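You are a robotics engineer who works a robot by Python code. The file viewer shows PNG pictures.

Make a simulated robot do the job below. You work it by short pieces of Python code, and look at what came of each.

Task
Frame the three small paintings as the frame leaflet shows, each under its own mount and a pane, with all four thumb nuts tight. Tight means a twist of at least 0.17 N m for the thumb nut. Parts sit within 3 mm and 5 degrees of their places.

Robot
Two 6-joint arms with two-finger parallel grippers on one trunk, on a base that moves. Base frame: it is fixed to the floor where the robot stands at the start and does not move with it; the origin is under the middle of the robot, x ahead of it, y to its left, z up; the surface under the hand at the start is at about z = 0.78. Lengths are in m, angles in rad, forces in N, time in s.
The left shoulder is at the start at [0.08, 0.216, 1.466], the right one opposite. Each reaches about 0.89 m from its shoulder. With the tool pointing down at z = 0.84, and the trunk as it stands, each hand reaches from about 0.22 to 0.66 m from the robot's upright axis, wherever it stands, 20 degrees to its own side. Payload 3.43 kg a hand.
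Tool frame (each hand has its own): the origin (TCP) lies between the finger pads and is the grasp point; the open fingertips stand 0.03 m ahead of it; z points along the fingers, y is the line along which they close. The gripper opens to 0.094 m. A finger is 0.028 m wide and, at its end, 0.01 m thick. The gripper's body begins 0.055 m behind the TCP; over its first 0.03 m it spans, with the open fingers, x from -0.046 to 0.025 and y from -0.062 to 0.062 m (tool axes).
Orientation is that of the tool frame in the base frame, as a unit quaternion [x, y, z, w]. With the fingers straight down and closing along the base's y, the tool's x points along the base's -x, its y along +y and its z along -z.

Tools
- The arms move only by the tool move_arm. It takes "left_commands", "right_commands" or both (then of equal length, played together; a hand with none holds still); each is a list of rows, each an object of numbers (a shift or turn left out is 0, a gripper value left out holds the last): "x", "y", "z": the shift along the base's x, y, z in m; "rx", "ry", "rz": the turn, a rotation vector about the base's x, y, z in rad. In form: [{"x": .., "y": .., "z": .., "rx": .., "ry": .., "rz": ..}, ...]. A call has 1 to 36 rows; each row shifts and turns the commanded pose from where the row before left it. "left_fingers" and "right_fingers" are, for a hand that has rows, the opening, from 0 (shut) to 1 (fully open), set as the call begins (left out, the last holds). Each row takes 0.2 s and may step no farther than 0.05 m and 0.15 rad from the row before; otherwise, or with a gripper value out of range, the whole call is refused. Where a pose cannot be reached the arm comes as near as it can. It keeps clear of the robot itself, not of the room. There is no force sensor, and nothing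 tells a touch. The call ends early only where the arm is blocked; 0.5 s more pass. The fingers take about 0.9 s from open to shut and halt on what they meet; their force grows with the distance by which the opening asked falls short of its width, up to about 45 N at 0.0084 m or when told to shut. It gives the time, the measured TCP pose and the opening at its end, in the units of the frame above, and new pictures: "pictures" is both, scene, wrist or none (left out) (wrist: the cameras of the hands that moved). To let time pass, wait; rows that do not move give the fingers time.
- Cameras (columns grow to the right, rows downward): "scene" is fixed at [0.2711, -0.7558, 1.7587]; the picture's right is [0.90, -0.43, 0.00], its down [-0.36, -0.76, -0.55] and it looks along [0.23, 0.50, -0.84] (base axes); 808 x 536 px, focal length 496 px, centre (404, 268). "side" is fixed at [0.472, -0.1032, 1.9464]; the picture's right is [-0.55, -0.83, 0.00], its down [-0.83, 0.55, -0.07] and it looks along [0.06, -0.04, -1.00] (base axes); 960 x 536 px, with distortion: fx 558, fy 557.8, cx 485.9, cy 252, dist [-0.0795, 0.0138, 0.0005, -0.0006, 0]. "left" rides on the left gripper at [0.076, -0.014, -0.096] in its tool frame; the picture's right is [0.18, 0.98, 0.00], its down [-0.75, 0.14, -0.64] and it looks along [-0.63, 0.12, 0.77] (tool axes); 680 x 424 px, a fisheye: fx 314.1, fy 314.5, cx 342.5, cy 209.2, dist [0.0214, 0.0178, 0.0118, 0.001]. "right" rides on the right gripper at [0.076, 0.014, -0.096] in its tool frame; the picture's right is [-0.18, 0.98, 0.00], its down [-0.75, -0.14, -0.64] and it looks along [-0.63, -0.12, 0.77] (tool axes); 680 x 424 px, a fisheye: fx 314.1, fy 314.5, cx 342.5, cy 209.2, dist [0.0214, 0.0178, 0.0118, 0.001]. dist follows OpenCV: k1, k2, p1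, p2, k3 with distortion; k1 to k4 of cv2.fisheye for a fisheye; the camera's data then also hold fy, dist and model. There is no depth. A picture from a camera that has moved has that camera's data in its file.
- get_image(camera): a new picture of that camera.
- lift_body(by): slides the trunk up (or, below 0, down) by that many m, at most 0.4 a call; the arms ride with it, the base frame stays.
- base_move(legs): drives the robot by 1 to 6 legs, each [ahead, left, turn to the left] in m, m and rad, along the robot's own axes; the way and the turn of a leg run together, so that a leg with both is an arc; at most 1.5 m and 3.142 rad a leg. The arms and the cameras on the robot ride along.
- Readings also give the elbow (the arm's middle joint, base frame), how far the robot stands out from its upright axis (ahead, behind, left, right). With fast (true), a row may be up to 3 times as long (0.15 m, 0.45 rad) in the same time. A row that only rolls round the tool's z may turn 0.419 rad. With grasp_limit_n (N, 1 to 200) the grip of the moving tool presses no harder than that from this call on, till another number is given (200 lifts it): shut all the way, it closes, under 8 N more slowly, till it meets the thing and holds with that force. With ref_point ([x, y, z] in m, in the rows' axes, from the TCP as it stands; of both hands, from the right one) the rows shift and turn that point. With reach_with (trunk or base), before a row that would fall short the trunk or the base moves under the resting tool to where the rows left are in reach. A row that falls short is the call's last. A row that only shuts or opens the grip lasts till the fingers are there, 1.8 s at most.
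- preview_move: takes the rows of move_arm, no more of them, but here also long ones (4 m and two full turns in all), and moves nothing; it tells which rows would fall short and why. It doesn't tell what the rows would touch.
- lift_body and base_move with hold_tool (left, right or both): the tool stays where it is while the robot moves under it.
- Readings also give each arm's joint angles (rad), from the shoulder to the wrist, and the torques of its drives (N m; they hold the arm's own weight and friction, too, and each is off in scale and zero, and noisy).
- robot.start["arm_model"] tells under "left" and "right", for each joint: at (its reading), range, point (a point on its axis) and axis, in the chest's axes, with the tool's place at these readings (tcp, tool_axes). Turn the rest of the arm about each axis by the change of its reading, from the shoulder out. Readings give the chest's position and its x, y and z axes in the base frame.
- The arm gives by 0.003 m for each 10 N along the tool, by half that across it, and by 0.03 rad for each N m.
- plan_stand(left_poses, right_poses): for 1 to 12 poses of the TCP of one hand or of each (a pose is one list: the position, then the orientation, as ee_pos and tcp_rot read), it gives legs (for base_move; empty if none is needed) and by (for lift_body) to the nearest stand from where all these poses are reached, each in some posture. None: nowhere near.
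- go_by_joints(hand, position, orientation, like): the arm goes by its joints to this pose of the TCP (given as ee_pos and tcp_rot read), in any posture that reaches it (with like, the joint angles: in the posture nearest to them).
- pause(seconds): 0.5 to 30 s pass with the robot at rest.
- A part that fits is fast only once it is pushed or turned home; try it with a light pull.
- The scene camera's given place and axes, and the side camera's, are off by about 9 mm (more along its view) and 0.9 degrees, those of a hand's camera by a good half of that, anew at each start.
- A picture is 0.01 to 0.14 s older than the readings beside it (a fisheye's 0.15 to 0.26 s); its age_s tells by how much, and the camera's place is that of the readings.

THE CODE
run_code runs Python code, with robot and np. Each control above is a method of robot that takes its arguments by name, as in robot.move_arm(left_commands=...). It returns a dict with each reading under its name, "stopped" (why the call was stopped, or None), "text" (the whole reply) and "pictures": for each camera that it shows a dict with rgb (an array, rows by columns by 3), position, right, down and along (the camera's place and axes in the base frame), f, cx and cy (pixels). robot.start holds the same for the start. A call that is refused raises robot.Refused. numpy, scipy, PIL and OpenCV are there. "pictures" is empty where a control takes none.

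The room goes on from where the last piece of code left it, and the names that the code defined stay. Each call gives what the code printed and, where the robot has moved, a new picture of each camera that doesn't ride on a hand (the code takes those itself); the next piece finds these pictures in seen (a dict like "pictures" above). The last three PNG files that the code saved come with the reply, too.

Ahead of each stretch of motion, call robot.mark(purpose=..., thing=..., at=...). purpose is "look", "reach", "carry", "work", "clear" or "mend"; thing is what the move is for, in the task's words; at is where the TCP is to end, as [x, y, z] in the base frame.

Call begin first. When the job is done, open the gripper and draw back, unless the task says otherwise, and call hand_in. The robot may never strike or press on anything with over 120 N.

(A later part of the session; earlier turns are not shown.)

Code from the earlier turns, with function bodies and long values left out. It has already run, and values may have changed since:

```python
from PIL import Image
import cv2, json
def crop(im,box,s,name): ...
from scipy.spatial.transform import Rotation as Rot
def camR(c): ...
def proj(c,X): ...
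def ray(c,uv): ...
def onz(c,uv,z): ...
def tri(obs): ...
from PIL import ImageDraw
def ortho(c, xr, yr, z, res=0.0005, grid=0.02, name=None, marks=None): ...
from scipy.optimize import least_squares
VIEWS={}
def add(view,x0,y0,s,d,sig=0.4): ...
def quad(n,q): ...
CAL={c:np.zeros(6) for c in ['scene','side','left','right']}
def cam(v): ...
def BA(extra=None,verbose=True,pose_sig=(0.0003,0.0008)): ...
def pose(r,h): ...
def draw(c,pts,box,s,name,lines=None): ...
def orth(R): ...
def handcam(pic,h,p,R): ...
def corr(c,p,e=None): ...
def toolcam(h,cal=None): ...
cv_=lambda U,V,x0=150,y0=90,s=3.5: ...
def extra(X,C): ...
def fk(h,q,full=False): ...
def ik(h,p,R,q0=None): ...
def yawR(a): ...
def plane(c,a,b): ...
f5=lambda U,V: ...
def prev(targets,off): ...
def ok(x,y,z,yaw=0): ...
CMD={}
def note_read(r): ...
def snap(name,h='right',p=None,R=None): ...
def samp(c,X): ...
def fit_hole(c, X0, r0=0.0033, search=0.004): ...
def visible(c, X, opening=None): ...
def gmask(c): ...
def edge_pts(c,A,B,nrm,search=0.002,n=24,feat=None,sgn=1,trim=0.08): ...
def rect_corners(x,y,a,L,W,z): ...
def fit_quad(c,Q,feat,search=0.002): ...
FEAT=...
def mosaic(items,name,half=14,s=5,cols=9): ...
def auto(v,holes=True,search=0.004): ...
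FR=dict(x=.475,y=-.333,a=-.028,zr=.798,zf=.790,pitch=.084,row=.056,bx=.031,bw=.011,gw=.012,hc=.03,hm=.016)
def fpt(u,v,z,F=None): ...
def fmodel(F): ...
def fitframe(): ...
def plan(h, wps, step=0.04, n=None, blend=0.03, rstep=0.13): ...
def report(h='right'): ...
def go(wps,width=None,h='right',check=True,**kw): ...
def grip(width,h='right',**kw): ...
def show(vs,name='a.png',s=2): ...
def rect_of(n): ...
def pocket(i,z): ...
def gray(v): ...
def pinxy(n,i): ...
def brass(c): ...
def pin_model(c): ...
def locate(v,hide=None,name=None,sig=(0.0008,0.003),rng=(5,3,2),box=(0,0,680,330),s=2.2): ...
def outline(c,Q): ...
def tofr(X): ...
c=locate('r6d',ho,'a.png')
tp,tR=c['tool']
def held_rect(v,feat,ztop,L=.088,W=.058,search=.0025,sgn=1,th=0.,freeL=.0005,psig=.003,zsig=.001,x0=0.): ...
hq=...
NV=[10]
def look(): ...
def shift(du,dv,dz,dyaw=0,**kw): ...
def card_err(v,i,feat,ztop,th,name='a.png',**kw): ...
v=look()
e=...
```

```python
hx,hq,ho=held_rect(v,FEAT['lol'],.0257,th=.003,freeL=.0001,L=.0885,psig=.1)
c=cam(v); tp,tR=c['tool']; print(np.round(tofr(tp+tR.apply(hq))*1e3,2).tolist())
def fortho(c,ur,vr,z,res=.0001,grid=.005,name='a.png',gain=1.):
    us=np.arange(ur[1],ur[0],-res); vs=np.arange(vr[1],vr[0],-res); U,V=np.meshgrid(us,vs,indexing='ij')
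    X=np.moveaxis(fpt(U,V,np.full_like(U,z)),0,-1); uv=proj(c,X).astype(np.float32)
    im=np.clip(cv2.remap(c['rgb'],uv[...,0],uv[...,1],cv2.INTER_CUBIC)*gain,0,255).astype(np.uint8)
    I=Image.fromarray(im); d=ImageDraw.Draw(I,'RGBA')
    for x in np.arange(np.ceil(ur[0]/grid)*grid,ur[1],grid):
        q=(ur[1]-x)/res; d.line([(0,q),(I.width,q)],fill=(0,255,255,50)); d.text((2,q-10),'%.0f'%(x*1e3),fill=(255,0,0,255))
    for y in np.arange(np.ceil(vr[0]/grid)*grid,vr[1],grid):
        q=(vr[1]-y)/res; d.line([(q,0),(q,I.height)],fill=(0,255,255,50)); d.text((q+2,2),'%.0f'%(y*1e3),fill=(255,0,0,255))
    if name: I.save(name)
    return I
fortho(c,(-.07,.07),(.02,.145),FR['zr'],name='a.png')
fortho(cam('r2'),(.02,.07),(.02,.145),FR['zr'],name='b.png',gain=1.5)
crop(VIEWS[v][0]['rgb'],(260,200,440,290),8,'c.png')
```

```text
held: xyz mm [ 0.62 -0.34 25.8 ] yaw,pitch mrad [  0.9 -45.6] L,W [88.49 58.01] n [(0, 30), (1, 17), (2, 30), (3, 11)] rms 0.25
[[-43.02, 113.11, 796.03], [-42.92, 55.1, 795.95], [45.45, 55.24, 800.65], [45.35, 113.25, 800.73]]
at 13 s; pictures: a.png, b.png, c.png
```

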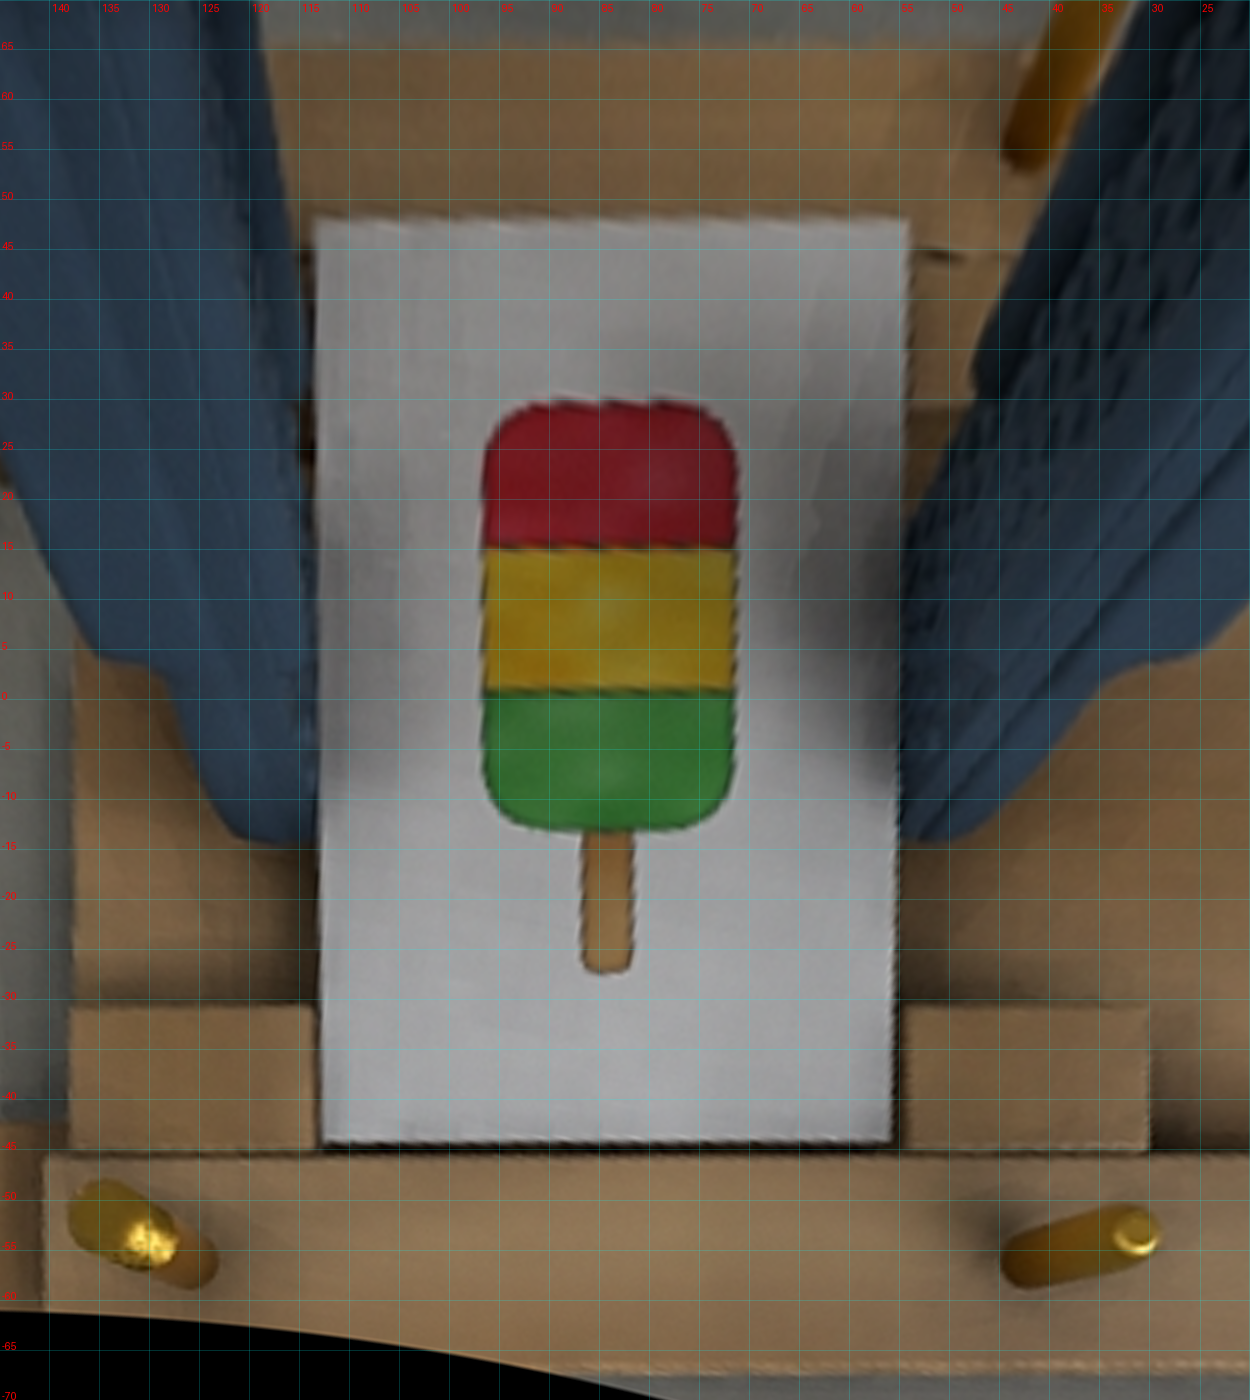

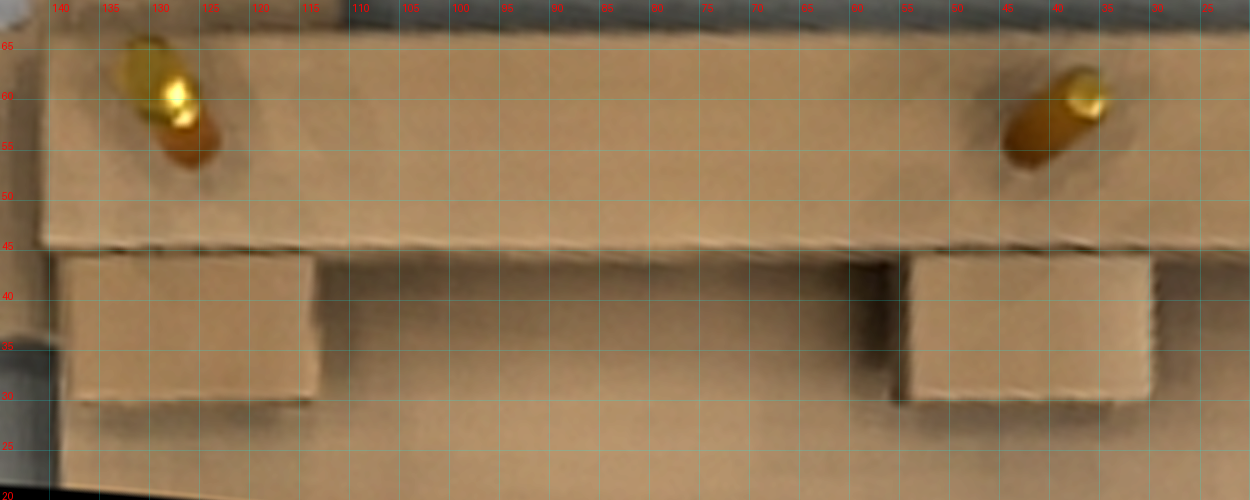

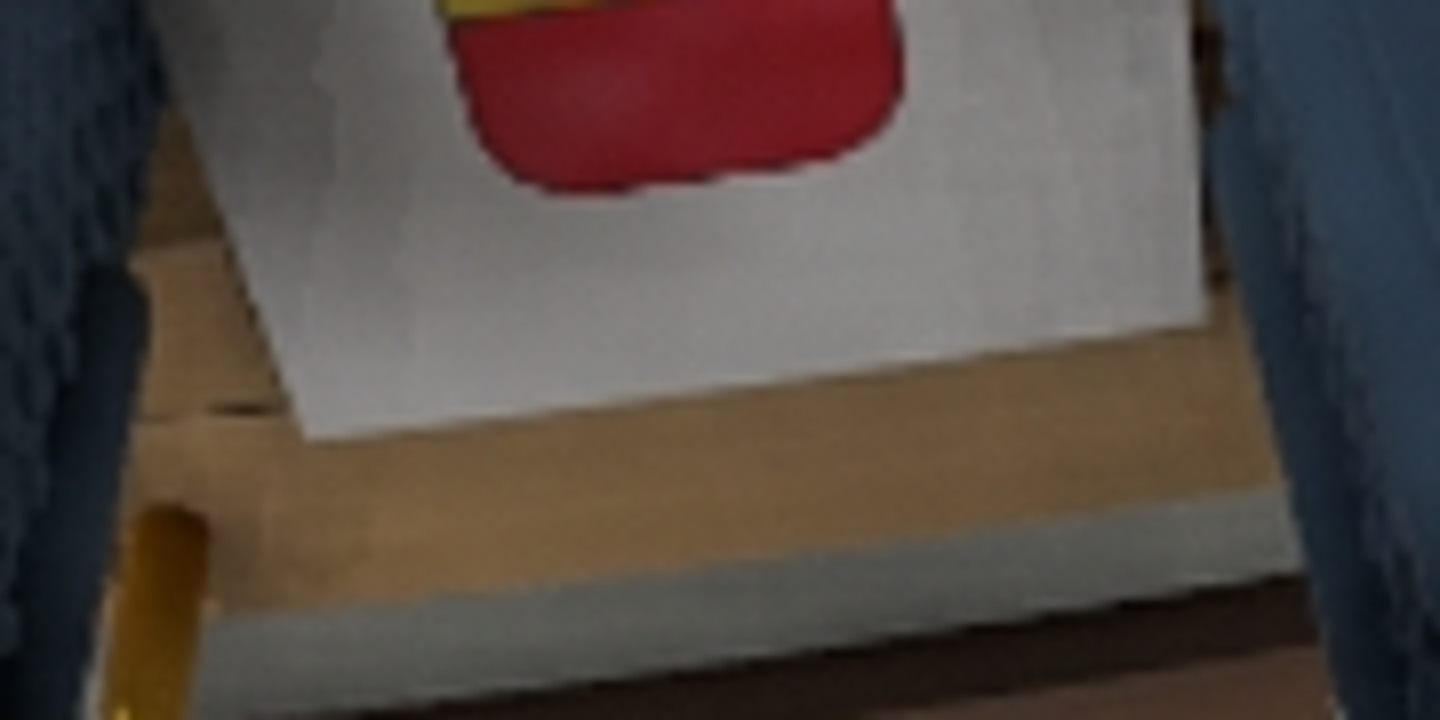

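```python
def card_err(v,i,feat,ztop,th,name='a.png',L=.0885,**kw):
    kw.setdefault('psig',.05); kw.setdefault('freeL',.0001)
    hx,hq,ho=held_rect(v,feat,ztop,th=th,L=L,**kw); c=locate(v,ho,name); tp,tR=c['tool']
    Q=tofr(tp+tR.apply(hq)); C=Q.mean(0); d=(Q[2]+Q[3]-Q[0]-Q[1]); e=np.array([C[0],C[1]-(1-i)*FR['pitch'],C[2],np.arctan2(d[1],d[0])])
    print('card off: u %.2f v %.2f top %.1f yaw %.1f | tip z %.1f'%(*(e*1e3),(tp+tR.apply([0,0,.03]))[2]*1e3),'| near u,z',np.round(Q[:2].mean(0)[[0,2]]*1e3,1),'far',np.round(Q[2:].mean(0)[[0,2]]*1e3,1)); return e
robot.mark(purpose='mend',thing='the lolly painting',at=list(CMD['right'][0]))
shift(-.0009,0,.0025,0,n=2)
v=look(); e=card_err(v,0,FEAT['lol'],.0257,.003,name=None)
fortho(cam(v),(-.07,.07),(.02,.145),FR['zr'],name='a.png');
```

```text
t 13.8 right at [ 0.4801 -0.2433  0.8222] err mm [ 0.4  0.6 -0.8] mrad [-2.1 -6.   4. ] open 0.0576 chest z 1.3756 tq [-0.74, 2.99, 0.77, 6.73, 0.1, -0.08, 0.07]
held: xyz mm [ 0.59 -0.4  25.77] yaw,pitch mrad [  1.9 -78.9] L,W [88.49 58.01] n [(0, 30), (1, 17), (2, 30), (3, 9)] rms 0.27
r13 pins ['f1', 'f2', 'f3', 'n0', 'n1', 'n2'] n 214 mad px 0.33 bias 0.37 | tool-cmd mm [ 0.3  -0.56 -0.49] mrad [ 0.  -6.9  5.5] sd [0.04 0.06 0.16 1.27 1.4  0.36]
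card off: u 1.31 v 0.26 top 796.7 yaw -0.5 | tip z 792.5 | near u,z [-42.8 792.9] far [ 45.4 800.5]
at 14 s; pictures: scene, side, a.png
```

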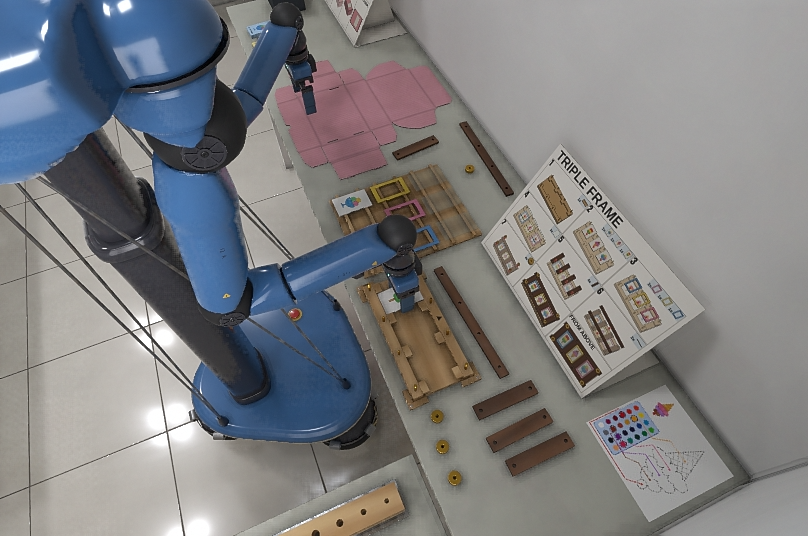

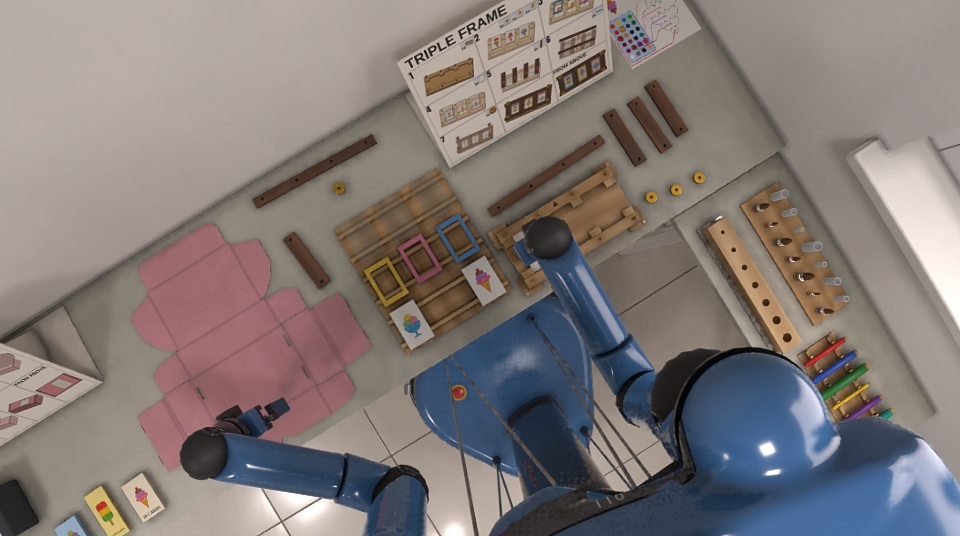

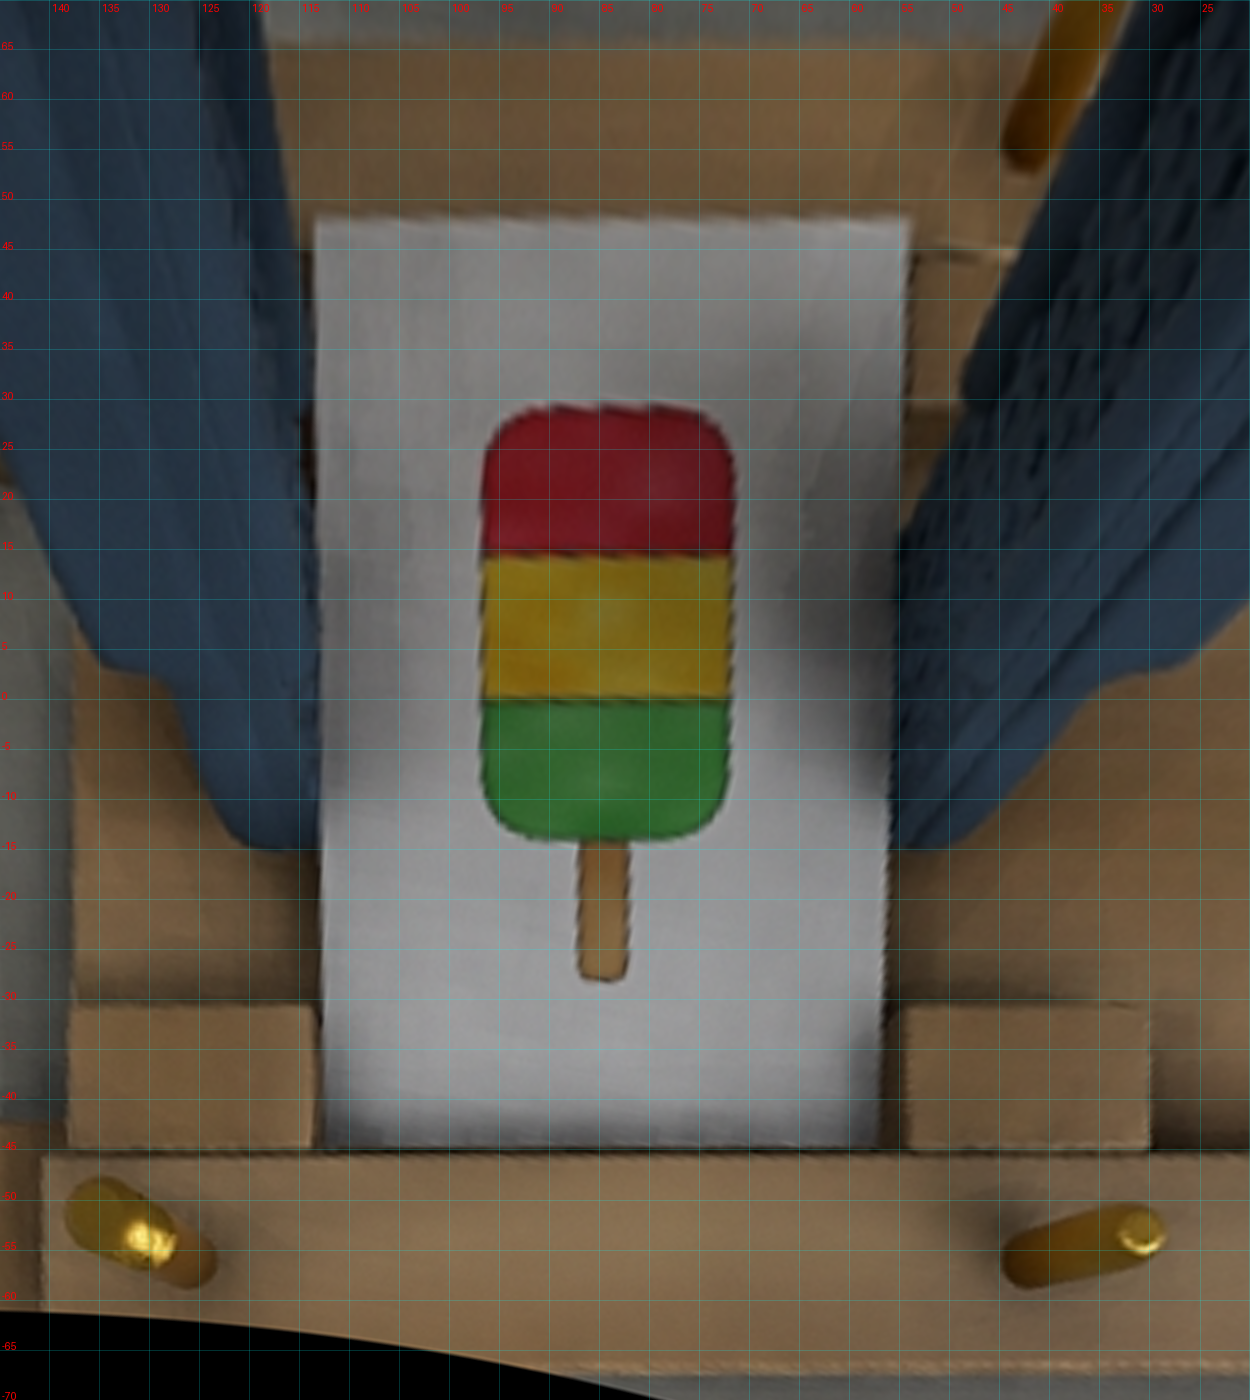

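```python
shift(-.0005,0,.0025,0,n=2)
v=look(); e=card_err(v,0,FEAT['lol'],.0257,.003,name=None,search=.004)
fortho(cam(v),(-.07,.07),(.02,.145),FR['zr'],name='a.png');
```

```text
t 14.4 right at [ 0.4791 -0.2439  0.8237] err mm [-0.1 -0.  -1.8] mrad [-0. -2.  6.] open 0.0576 chest z 1.3757 tq [0.16, 3.76, 0.74, 7.12, 0.04, -0.04, 0.01]
held: xyz mm [ 0.04 -0.44 25.88] yaw,pitch mrad [  3.5 -73.8] L,W [88.49 58.01] n [(0, 30), (1, 18), (2, 30), (3, 9)] rms 0.39
r14 pins ['f1', 'f2', 'f3', 'n0', 'n1', 'n2'] n 217 mad px 0.31 bias 0.37 | tool-cmd mm [-0.22 -0.25 -2.11] mrad [ 1.7 -0.5  5.3] sd [0.04 0.06 0.16 1.26 1.39 0.36]
card off: u 0.66 v 0.55 top 797.5 yaw -2.4 | tip z 793.4 | near u,z [-43.5 794.2] far [ 44.8 800.8]
at 14 s; pictures: scene, side, a.png
```

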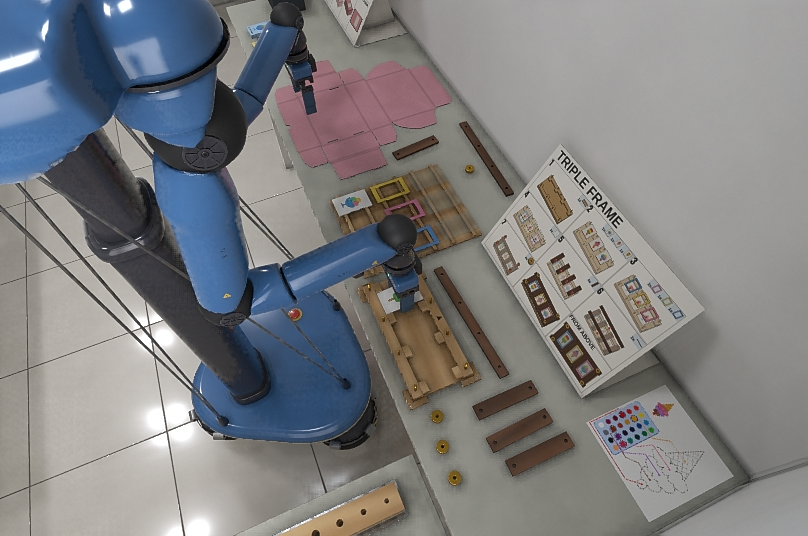

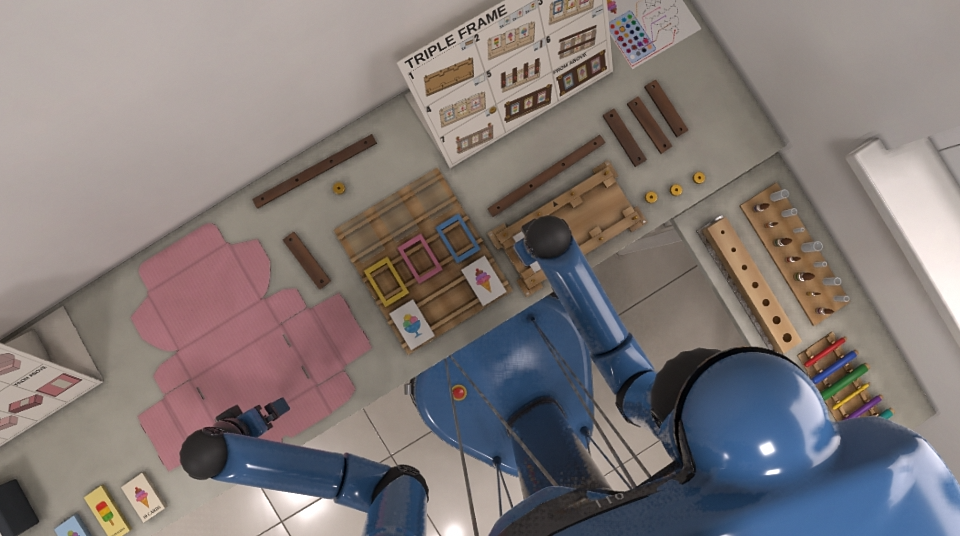

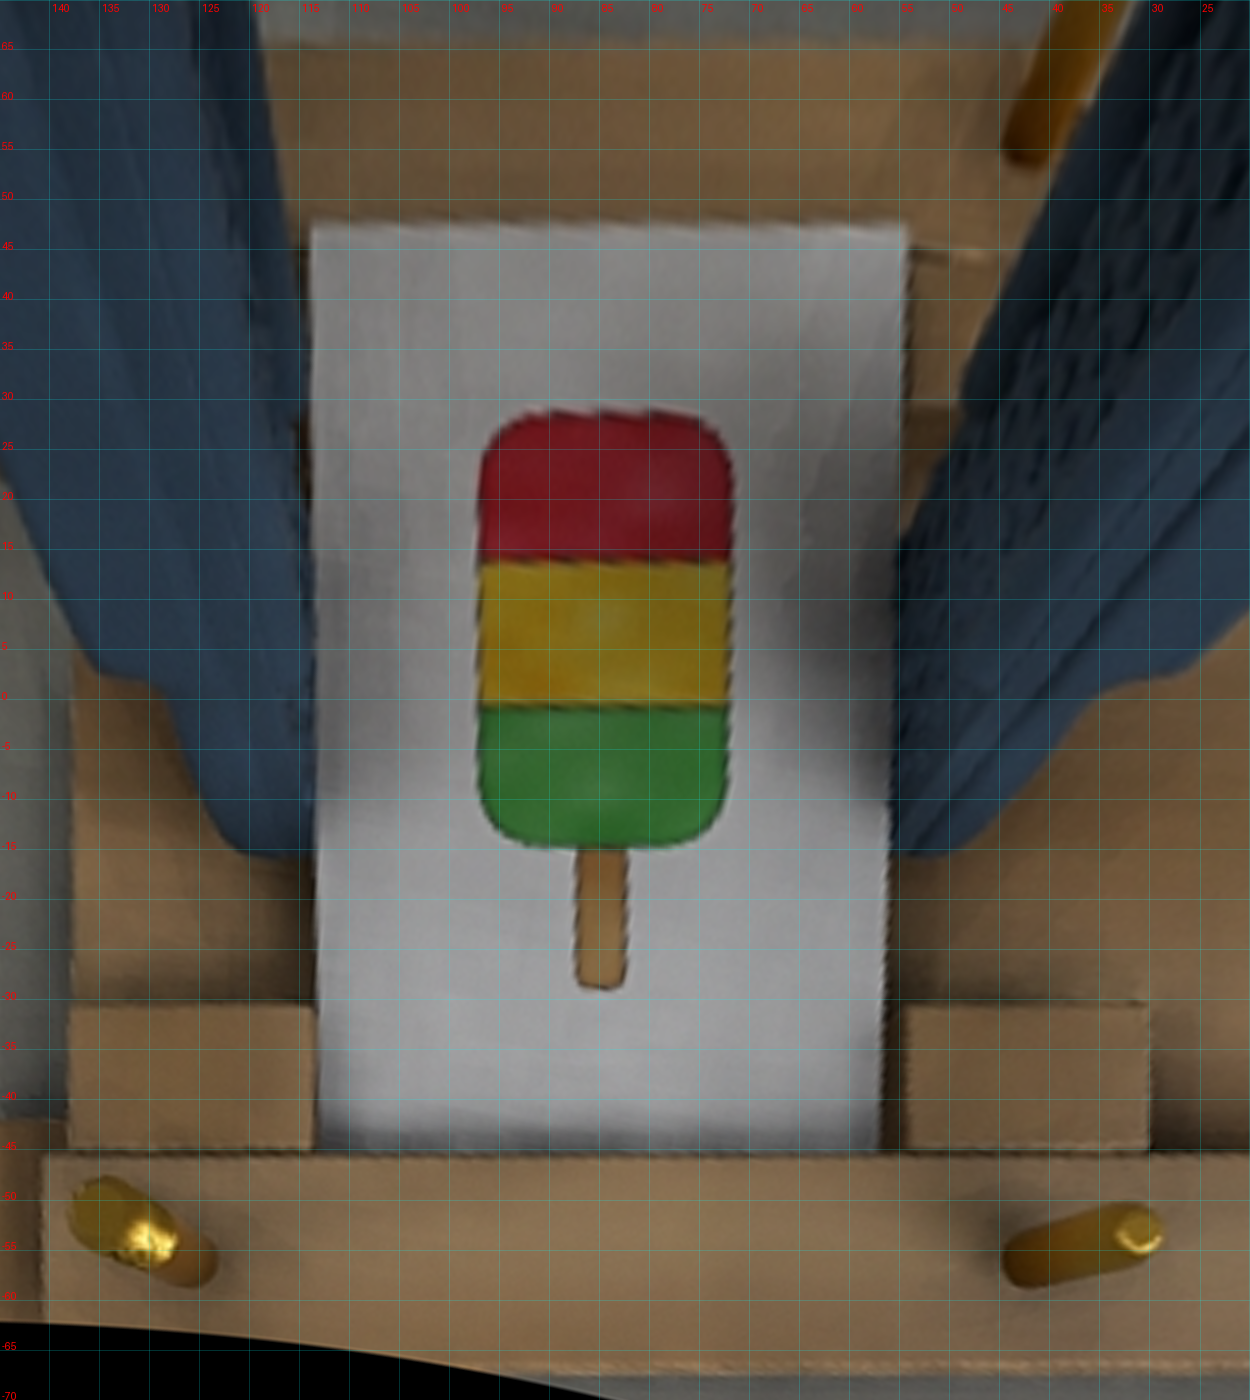

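```python
shift(-.0008,-.0004,-.003,0,n=2)
v=look(); c=locate(v,ho); tp,tR=c['tool']
hx13,hq13,_=held_rect('r13',FEAT['lol'],.0257,th=.003,freeL=.0001,L=.0885,psig=.1)
print(np.round(tofr(tp+tR.apply(hq13))*1e3,2).tolist())
e=card_err(v,0,FEAT['lol'],.0257,.003,name=None,search=.004)
fortho(cam(v),(-.07,.07),(.02,.145),FR['zr'],name='a.png');
```

```text
t 15.1 right at [ 0.4791 -0.2447  0.822 ] err mm [ 0.7 -0.4 -0.5] mrad [-2.  0. -4.] open 0.0576 chest z 1.3758 tq [-0.37, 3.31, 0.65, 6.82, 0.15, 0.19, 0.11]
r15 pins ['f1', 'f2', 'f3', 'n0', 'n1', 'n2'] n 218 mad px 0.31 bias 0.39 | tool-cmd mm [0.28 0.14 1.09] mrad [1.2 0.9 5.6] sd [0.04 0.06 0.16 1.26 1.39 0.36]
held: xyz mm [ 0.59 -0.39 25.77] yaw,pitch mrad [  1.9 -79.1] L,W [88.49 58.02] n [(0, 30), (1, 17), (2, 30), (3, 9)] rms 0.23
[[-44.33, 113.59, 794.4], [-44.35, 55.57, 794.33], [43.87, 55.54, 801.24], [43.88, 113.56, 801.31]]
held: xyz mm [-0.11 -0.45 25.93] yaw,pitch mrad [  3.6 -71.6] L,W [88.48 58.02] n [(0, 30), (1, 18), (2, 30), (3, 9)] rms 0.38
r15 pins ['f1', 'f2', 'f3', 'n0', 'n1', 'n2'] n 218 mad px 0.31 bias 0.39 | tool-cmd mm [0.28 0.14 1.09] mrad [1.2 0.9 5.6] sd [0.04 0.06 0.16 1.26 1.39 0.36]
card off: u 0.47 v 0.53 top 797.7 yaw -2.1 | tip z 793.6 | near u,z [-43.7 794.5] far [ 44.6 800.8]
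at 15 s; pictures: scene, side, a.png
```

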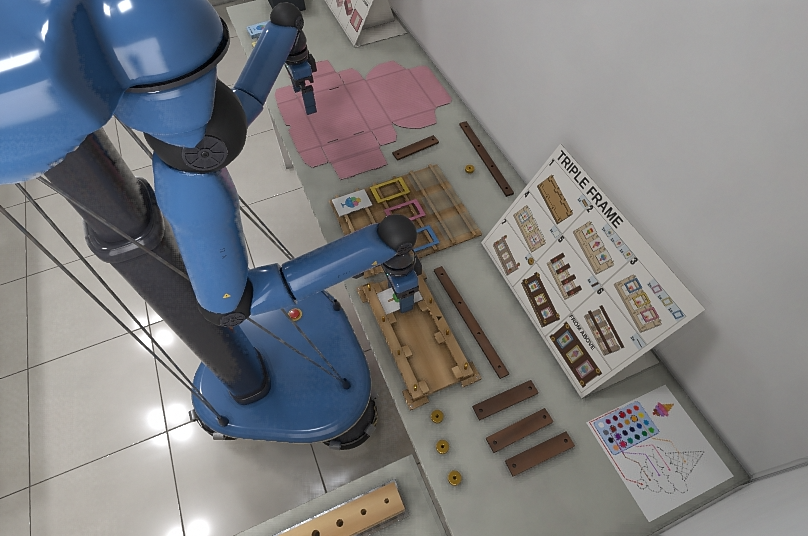

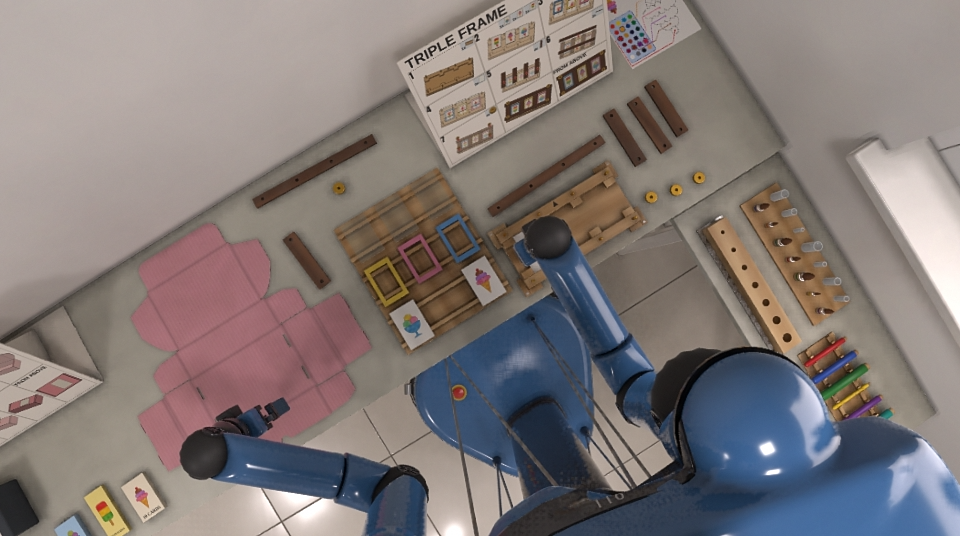

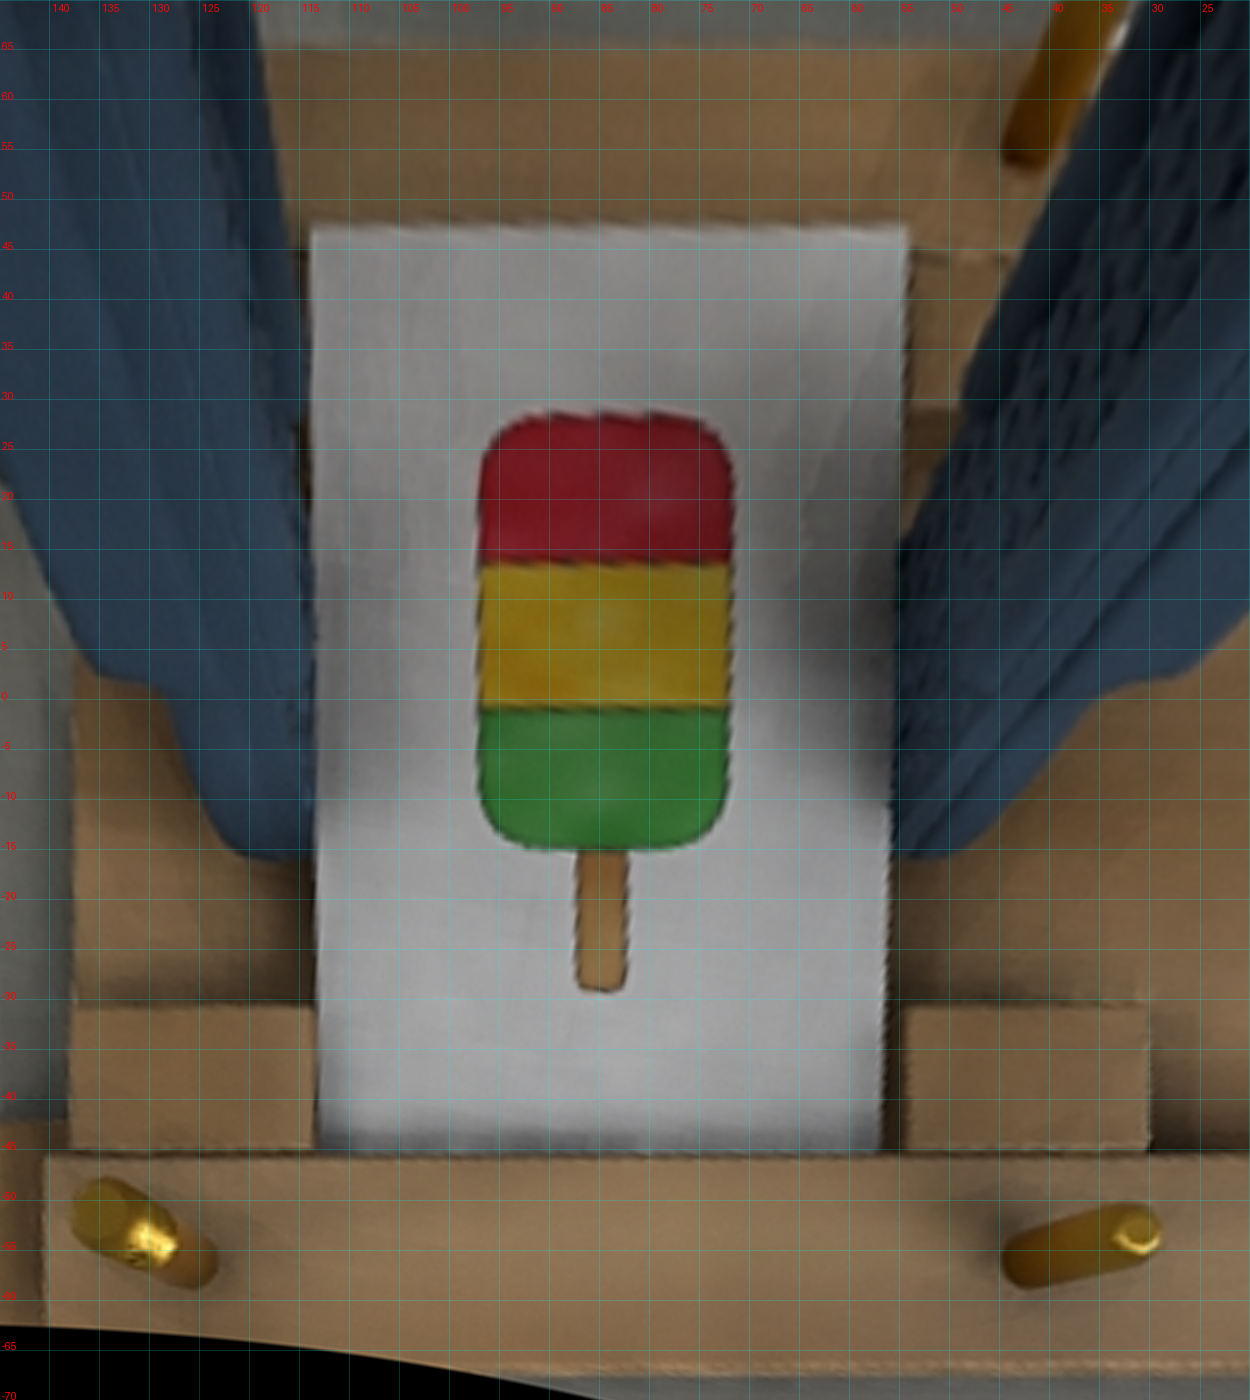

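```python
shift(0,-.0008,-.002,0,n=2)
v=look(); e=card_err(v,0,FEAT['lol'],.0257,.003,name=None,search=.004)
fortho(cam(v),(-.07,.07),(.02,.145),FR['zr'],name='a.png');
```

```text
t 15.8 right at [ 0.4792 -0.2443  0.822 ] err mm [0.8 0.8 1.5] mrad [ 0.  0. -4.] open 0.0576 chest z 1.3759 tq [0.62, 3.0, 0.62, 5.45, -0.31, 0.45, 0.0]
held: xyz mm [-0.95 -0.59 26.19] yaw,pitch mrad [ 10.9 -57.8] L,W [88.49 58.  ] n [(0, 30), (1, 18), (2, 30), (3, 10)] rms 1.12
r16 pins ['f1', 'f2', 'f3', 'n0', 'n1', 'n2'] n 223 mad px 0.31 bias 0.35 | tool-cmd mm [0.39 0.6  1.56] mrad [ 1.8  0.6 -1.6] sd [0.04 0.05 0.16 1.26 1.38 0.36]
card off: u 1.40 v 0.06 top 795.9 yaw -16.6 | tip z 792.1 | near u,z [-42.8 793.3] far [ 45.6 798.4]
at 16 s; pictures: scene, side, a.png
```

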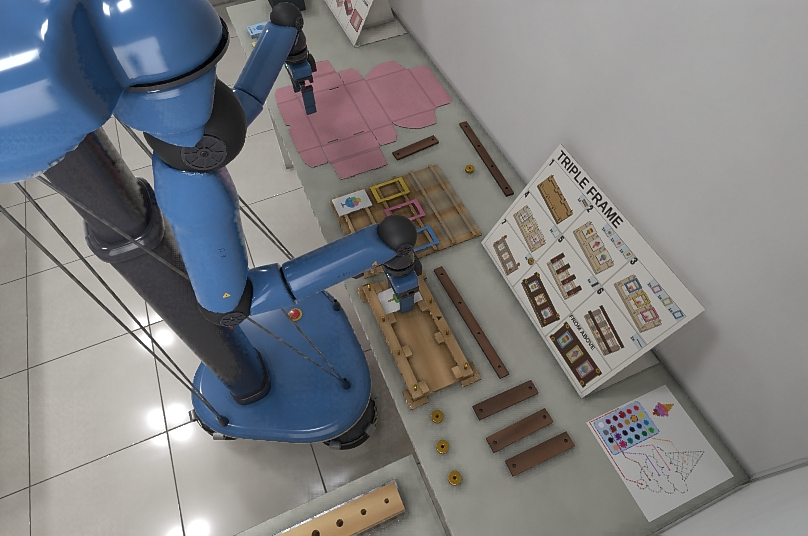

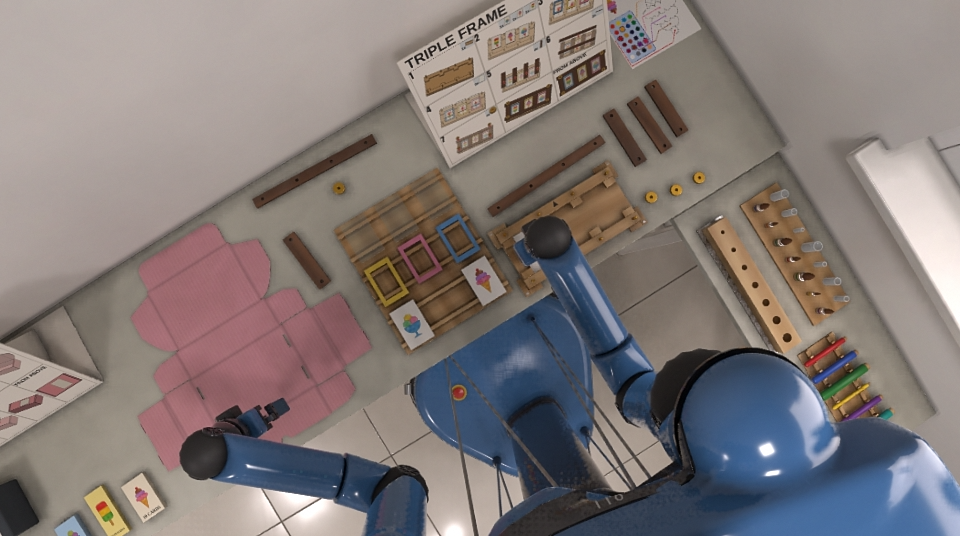

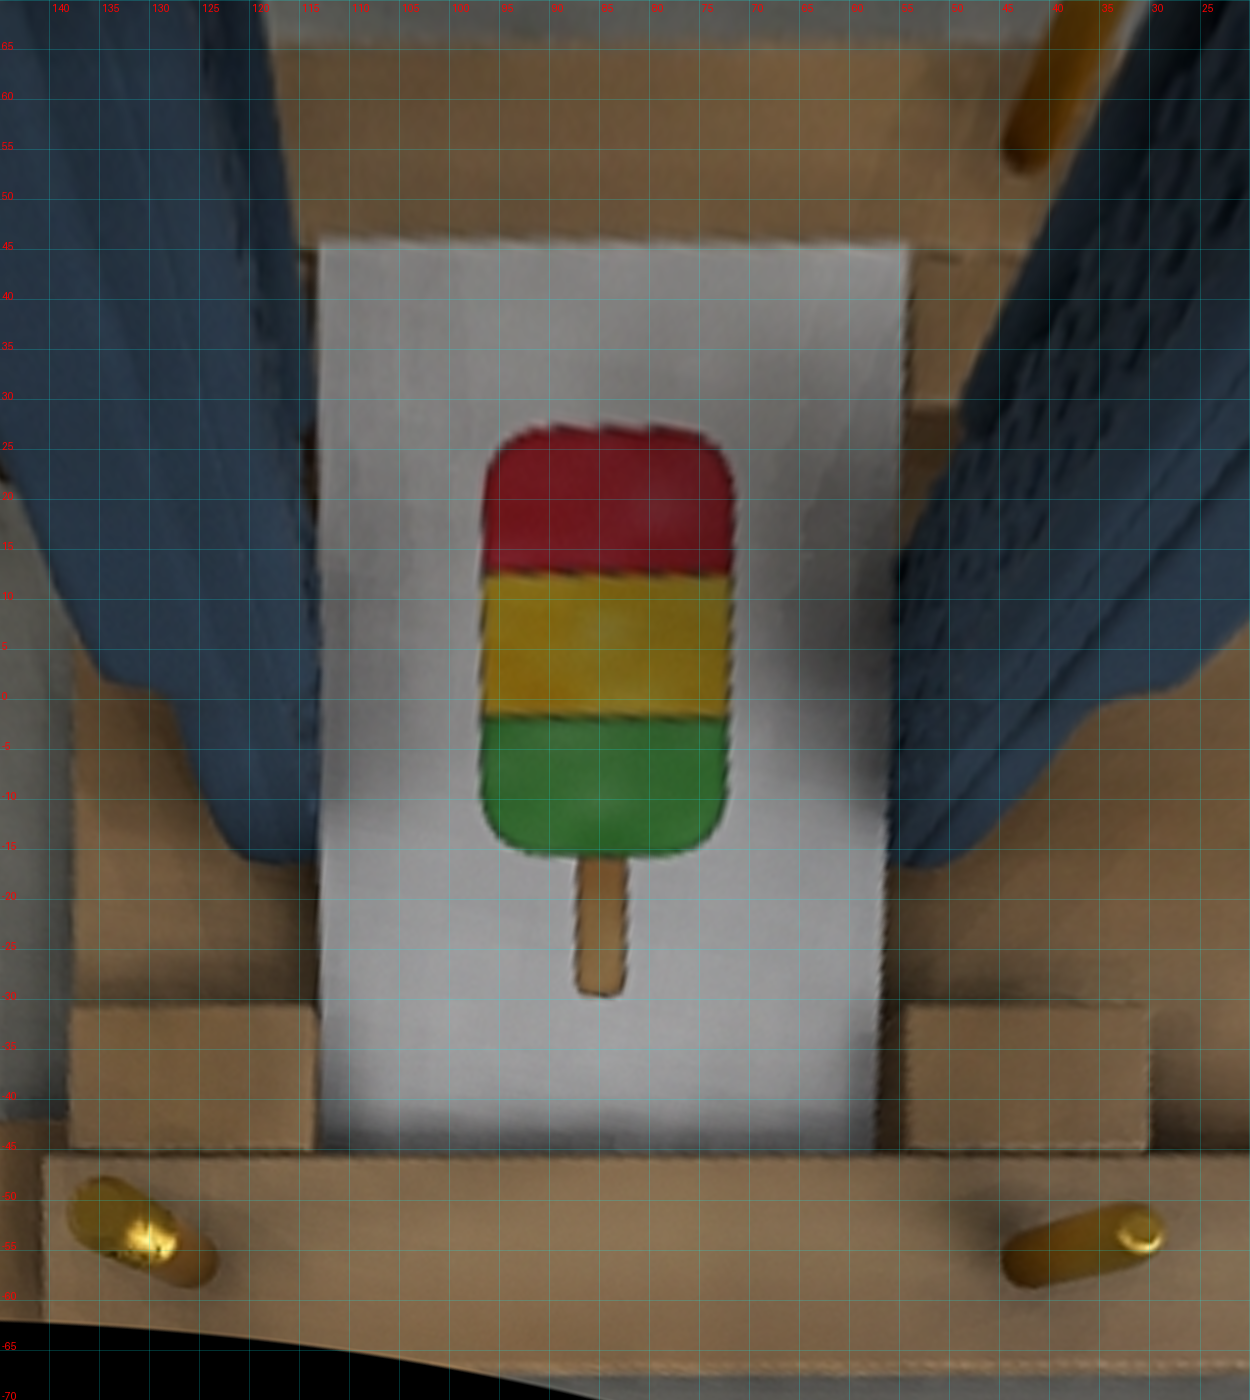

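```python
robot.mark(purpose='clear',thing='the lolly painting',at=list(CMD['right'][0]))
grip(.070)
v=look(); c=locate(v,ho)
fortho(cam(v),(-.07,.07),(.02,.145),.7935,name='a.png');
```

```text
t 16.5 right at [ 0.4773 -0.2442  0.8222] err mm [-1.1  0.9  1.7] mrad [ 2. -0. -2.] open 0.0699 chest z 1.3755 tq [0.26, 2.07, 0.92, 5.21, -0.2, 0.15, 0.02]
r17 pins ['f0', 'f1', 'f2', 'f3', 'n0', 'n1', 'n2'] n 212 mad px 0.32 bias 0.38 | tool-cmd mm [ 0.18 -0.03  1.59] mrad [ 2.3  1.5 -1.4] sd [0.04 0.05 0.15 1.17 1.43 0.37]
at 17 s; pictures: scene, side, a.png
```

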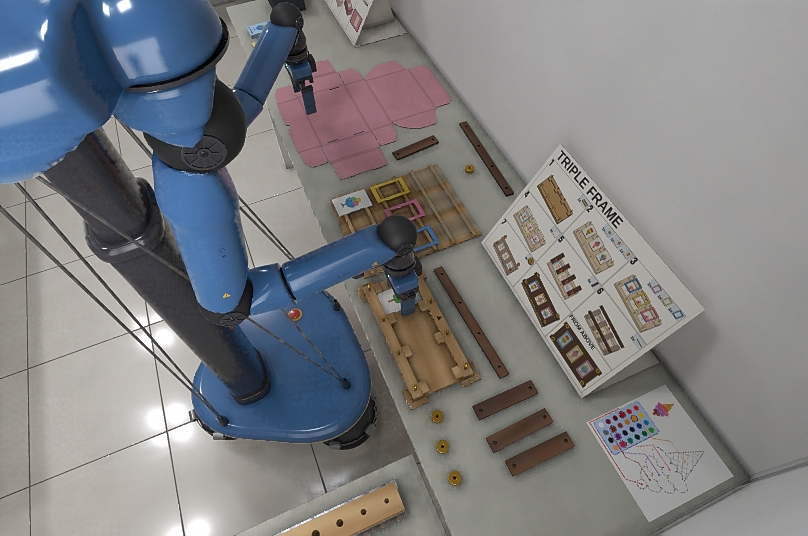

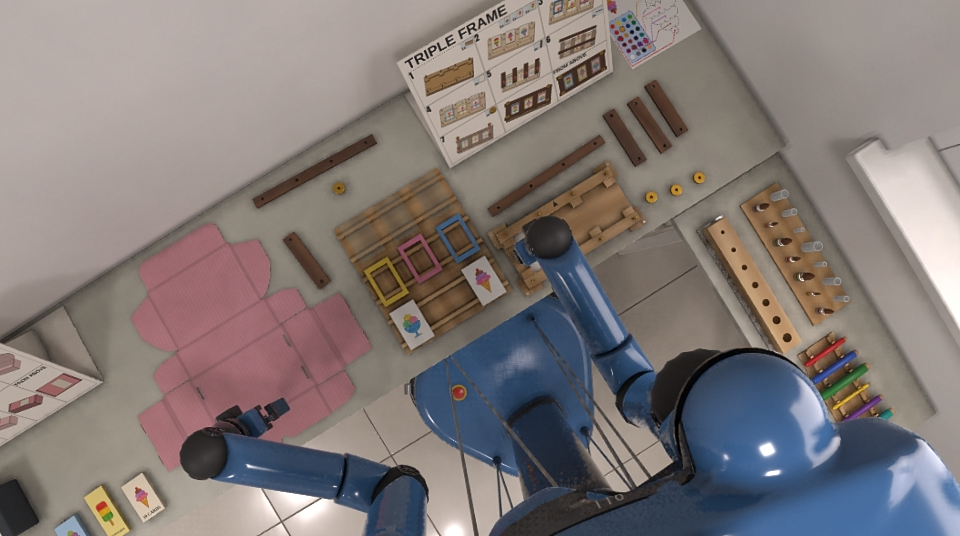

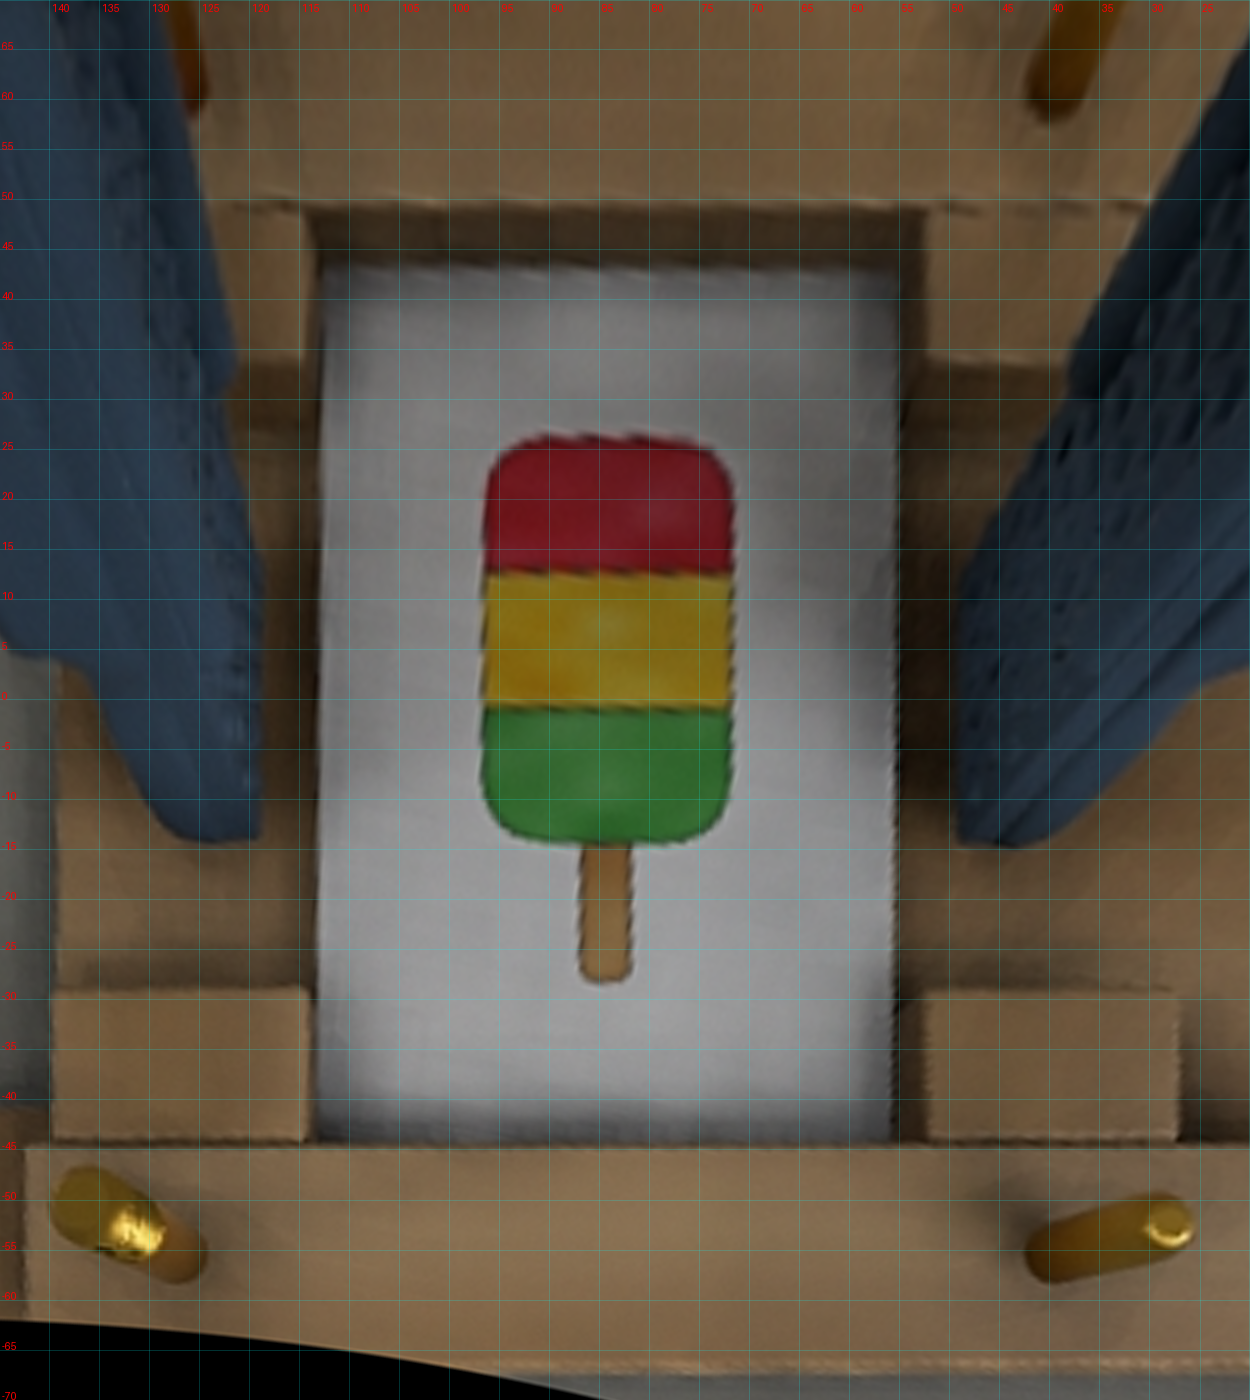

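```python
def profile(c,u0,u1,vs,z):
    us=np.arange(u0,u1,.00005); U,V=np.meshgrid(us,vs,indexing='ij'); X=np.moveaxis(fpt(U,V,np.full_like(U,z)),0,-1)
    return us,samp(c,X)[0].mean(1)
def profv(c,v0,v1,us,z):
    vs=np.arange(v0,v1,.00005); V,U=np.meshgrid(vs,us,indexing='ij'); X=np.moveaxis(fpt(U,V,np.full_like(U,z)),0,-1)
    return vs,samp(c,X)[0].mean(1)
def plot(items,name):
    I=Image.new('RGB',(1400,220*len(items)),'white'); d=ImageDraw.Draw(I)
    for k,(lab,(x,y)) in enumerate(items):
        X=(x-x[0])/(x[-1]-x[0])*1380+10
        for t in np.arange(np.ceil(x[0]*2000),x[-1]*2000):
            q=(t/2000-x[0])/(x[-1]-x[0])*1380+10; d.line([(q,220*k+15),(q,220*k+205)],fill=(220,220,220)); d.text((q-10,220*k+205),'%.1f'%(t/2),fill='black')
        for ch,col in enumerate(('red','green','blue')): d.line(list(zip(X,220*k+200-y[:,ch])),fill=col)
        d.text((20,220*k+3),lab,fill='black')
    I.save(name)
vs=np.linspace(.065,.105,60)
plot([('r11 near at top z',profile(cam('r11'),-.049,-.040,vs,.8037)),('r11 far',profile(cam('r11'),.040,.049,vs,.8037)),('r6d near',profile(cam('r6d'),-.051,-.042,vs,.8097)),
      ('r17 near rim',profile(cam('r17'),-.049,-.040,vs,FR['zr'])),('r17 far rim',profile(cam('r17'),.040,.049,vs,FR['zr'])),('r17 near outer',profile(cam('r17'),-.071,-.062,vs,FR['zr']))],'a.png')
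us=np.linspace(-.043,-.033,30)
plot([('r17 nb0',profv(cam('r17'),.109,.118,us,FR['zr'])),('r17 nb1 l',profv(cam('r17'),.050,.059,us,FR['zr'])),('r17 nb1 r',profv(cam('r17'),.025,.034,us,FR['zr'])),('r17 nb0 outer',profv(cam('r17'),.134,.143,us,FR['zr'])),
      ('r11 card left',profv(cam('r11'),.109,.118,us,.8037)),('r11 card right',profv(cam('r11'),.050,.059,us,.8037))],'b.png')
```

```text
at 17 s; pictures: a.png, b.png
```

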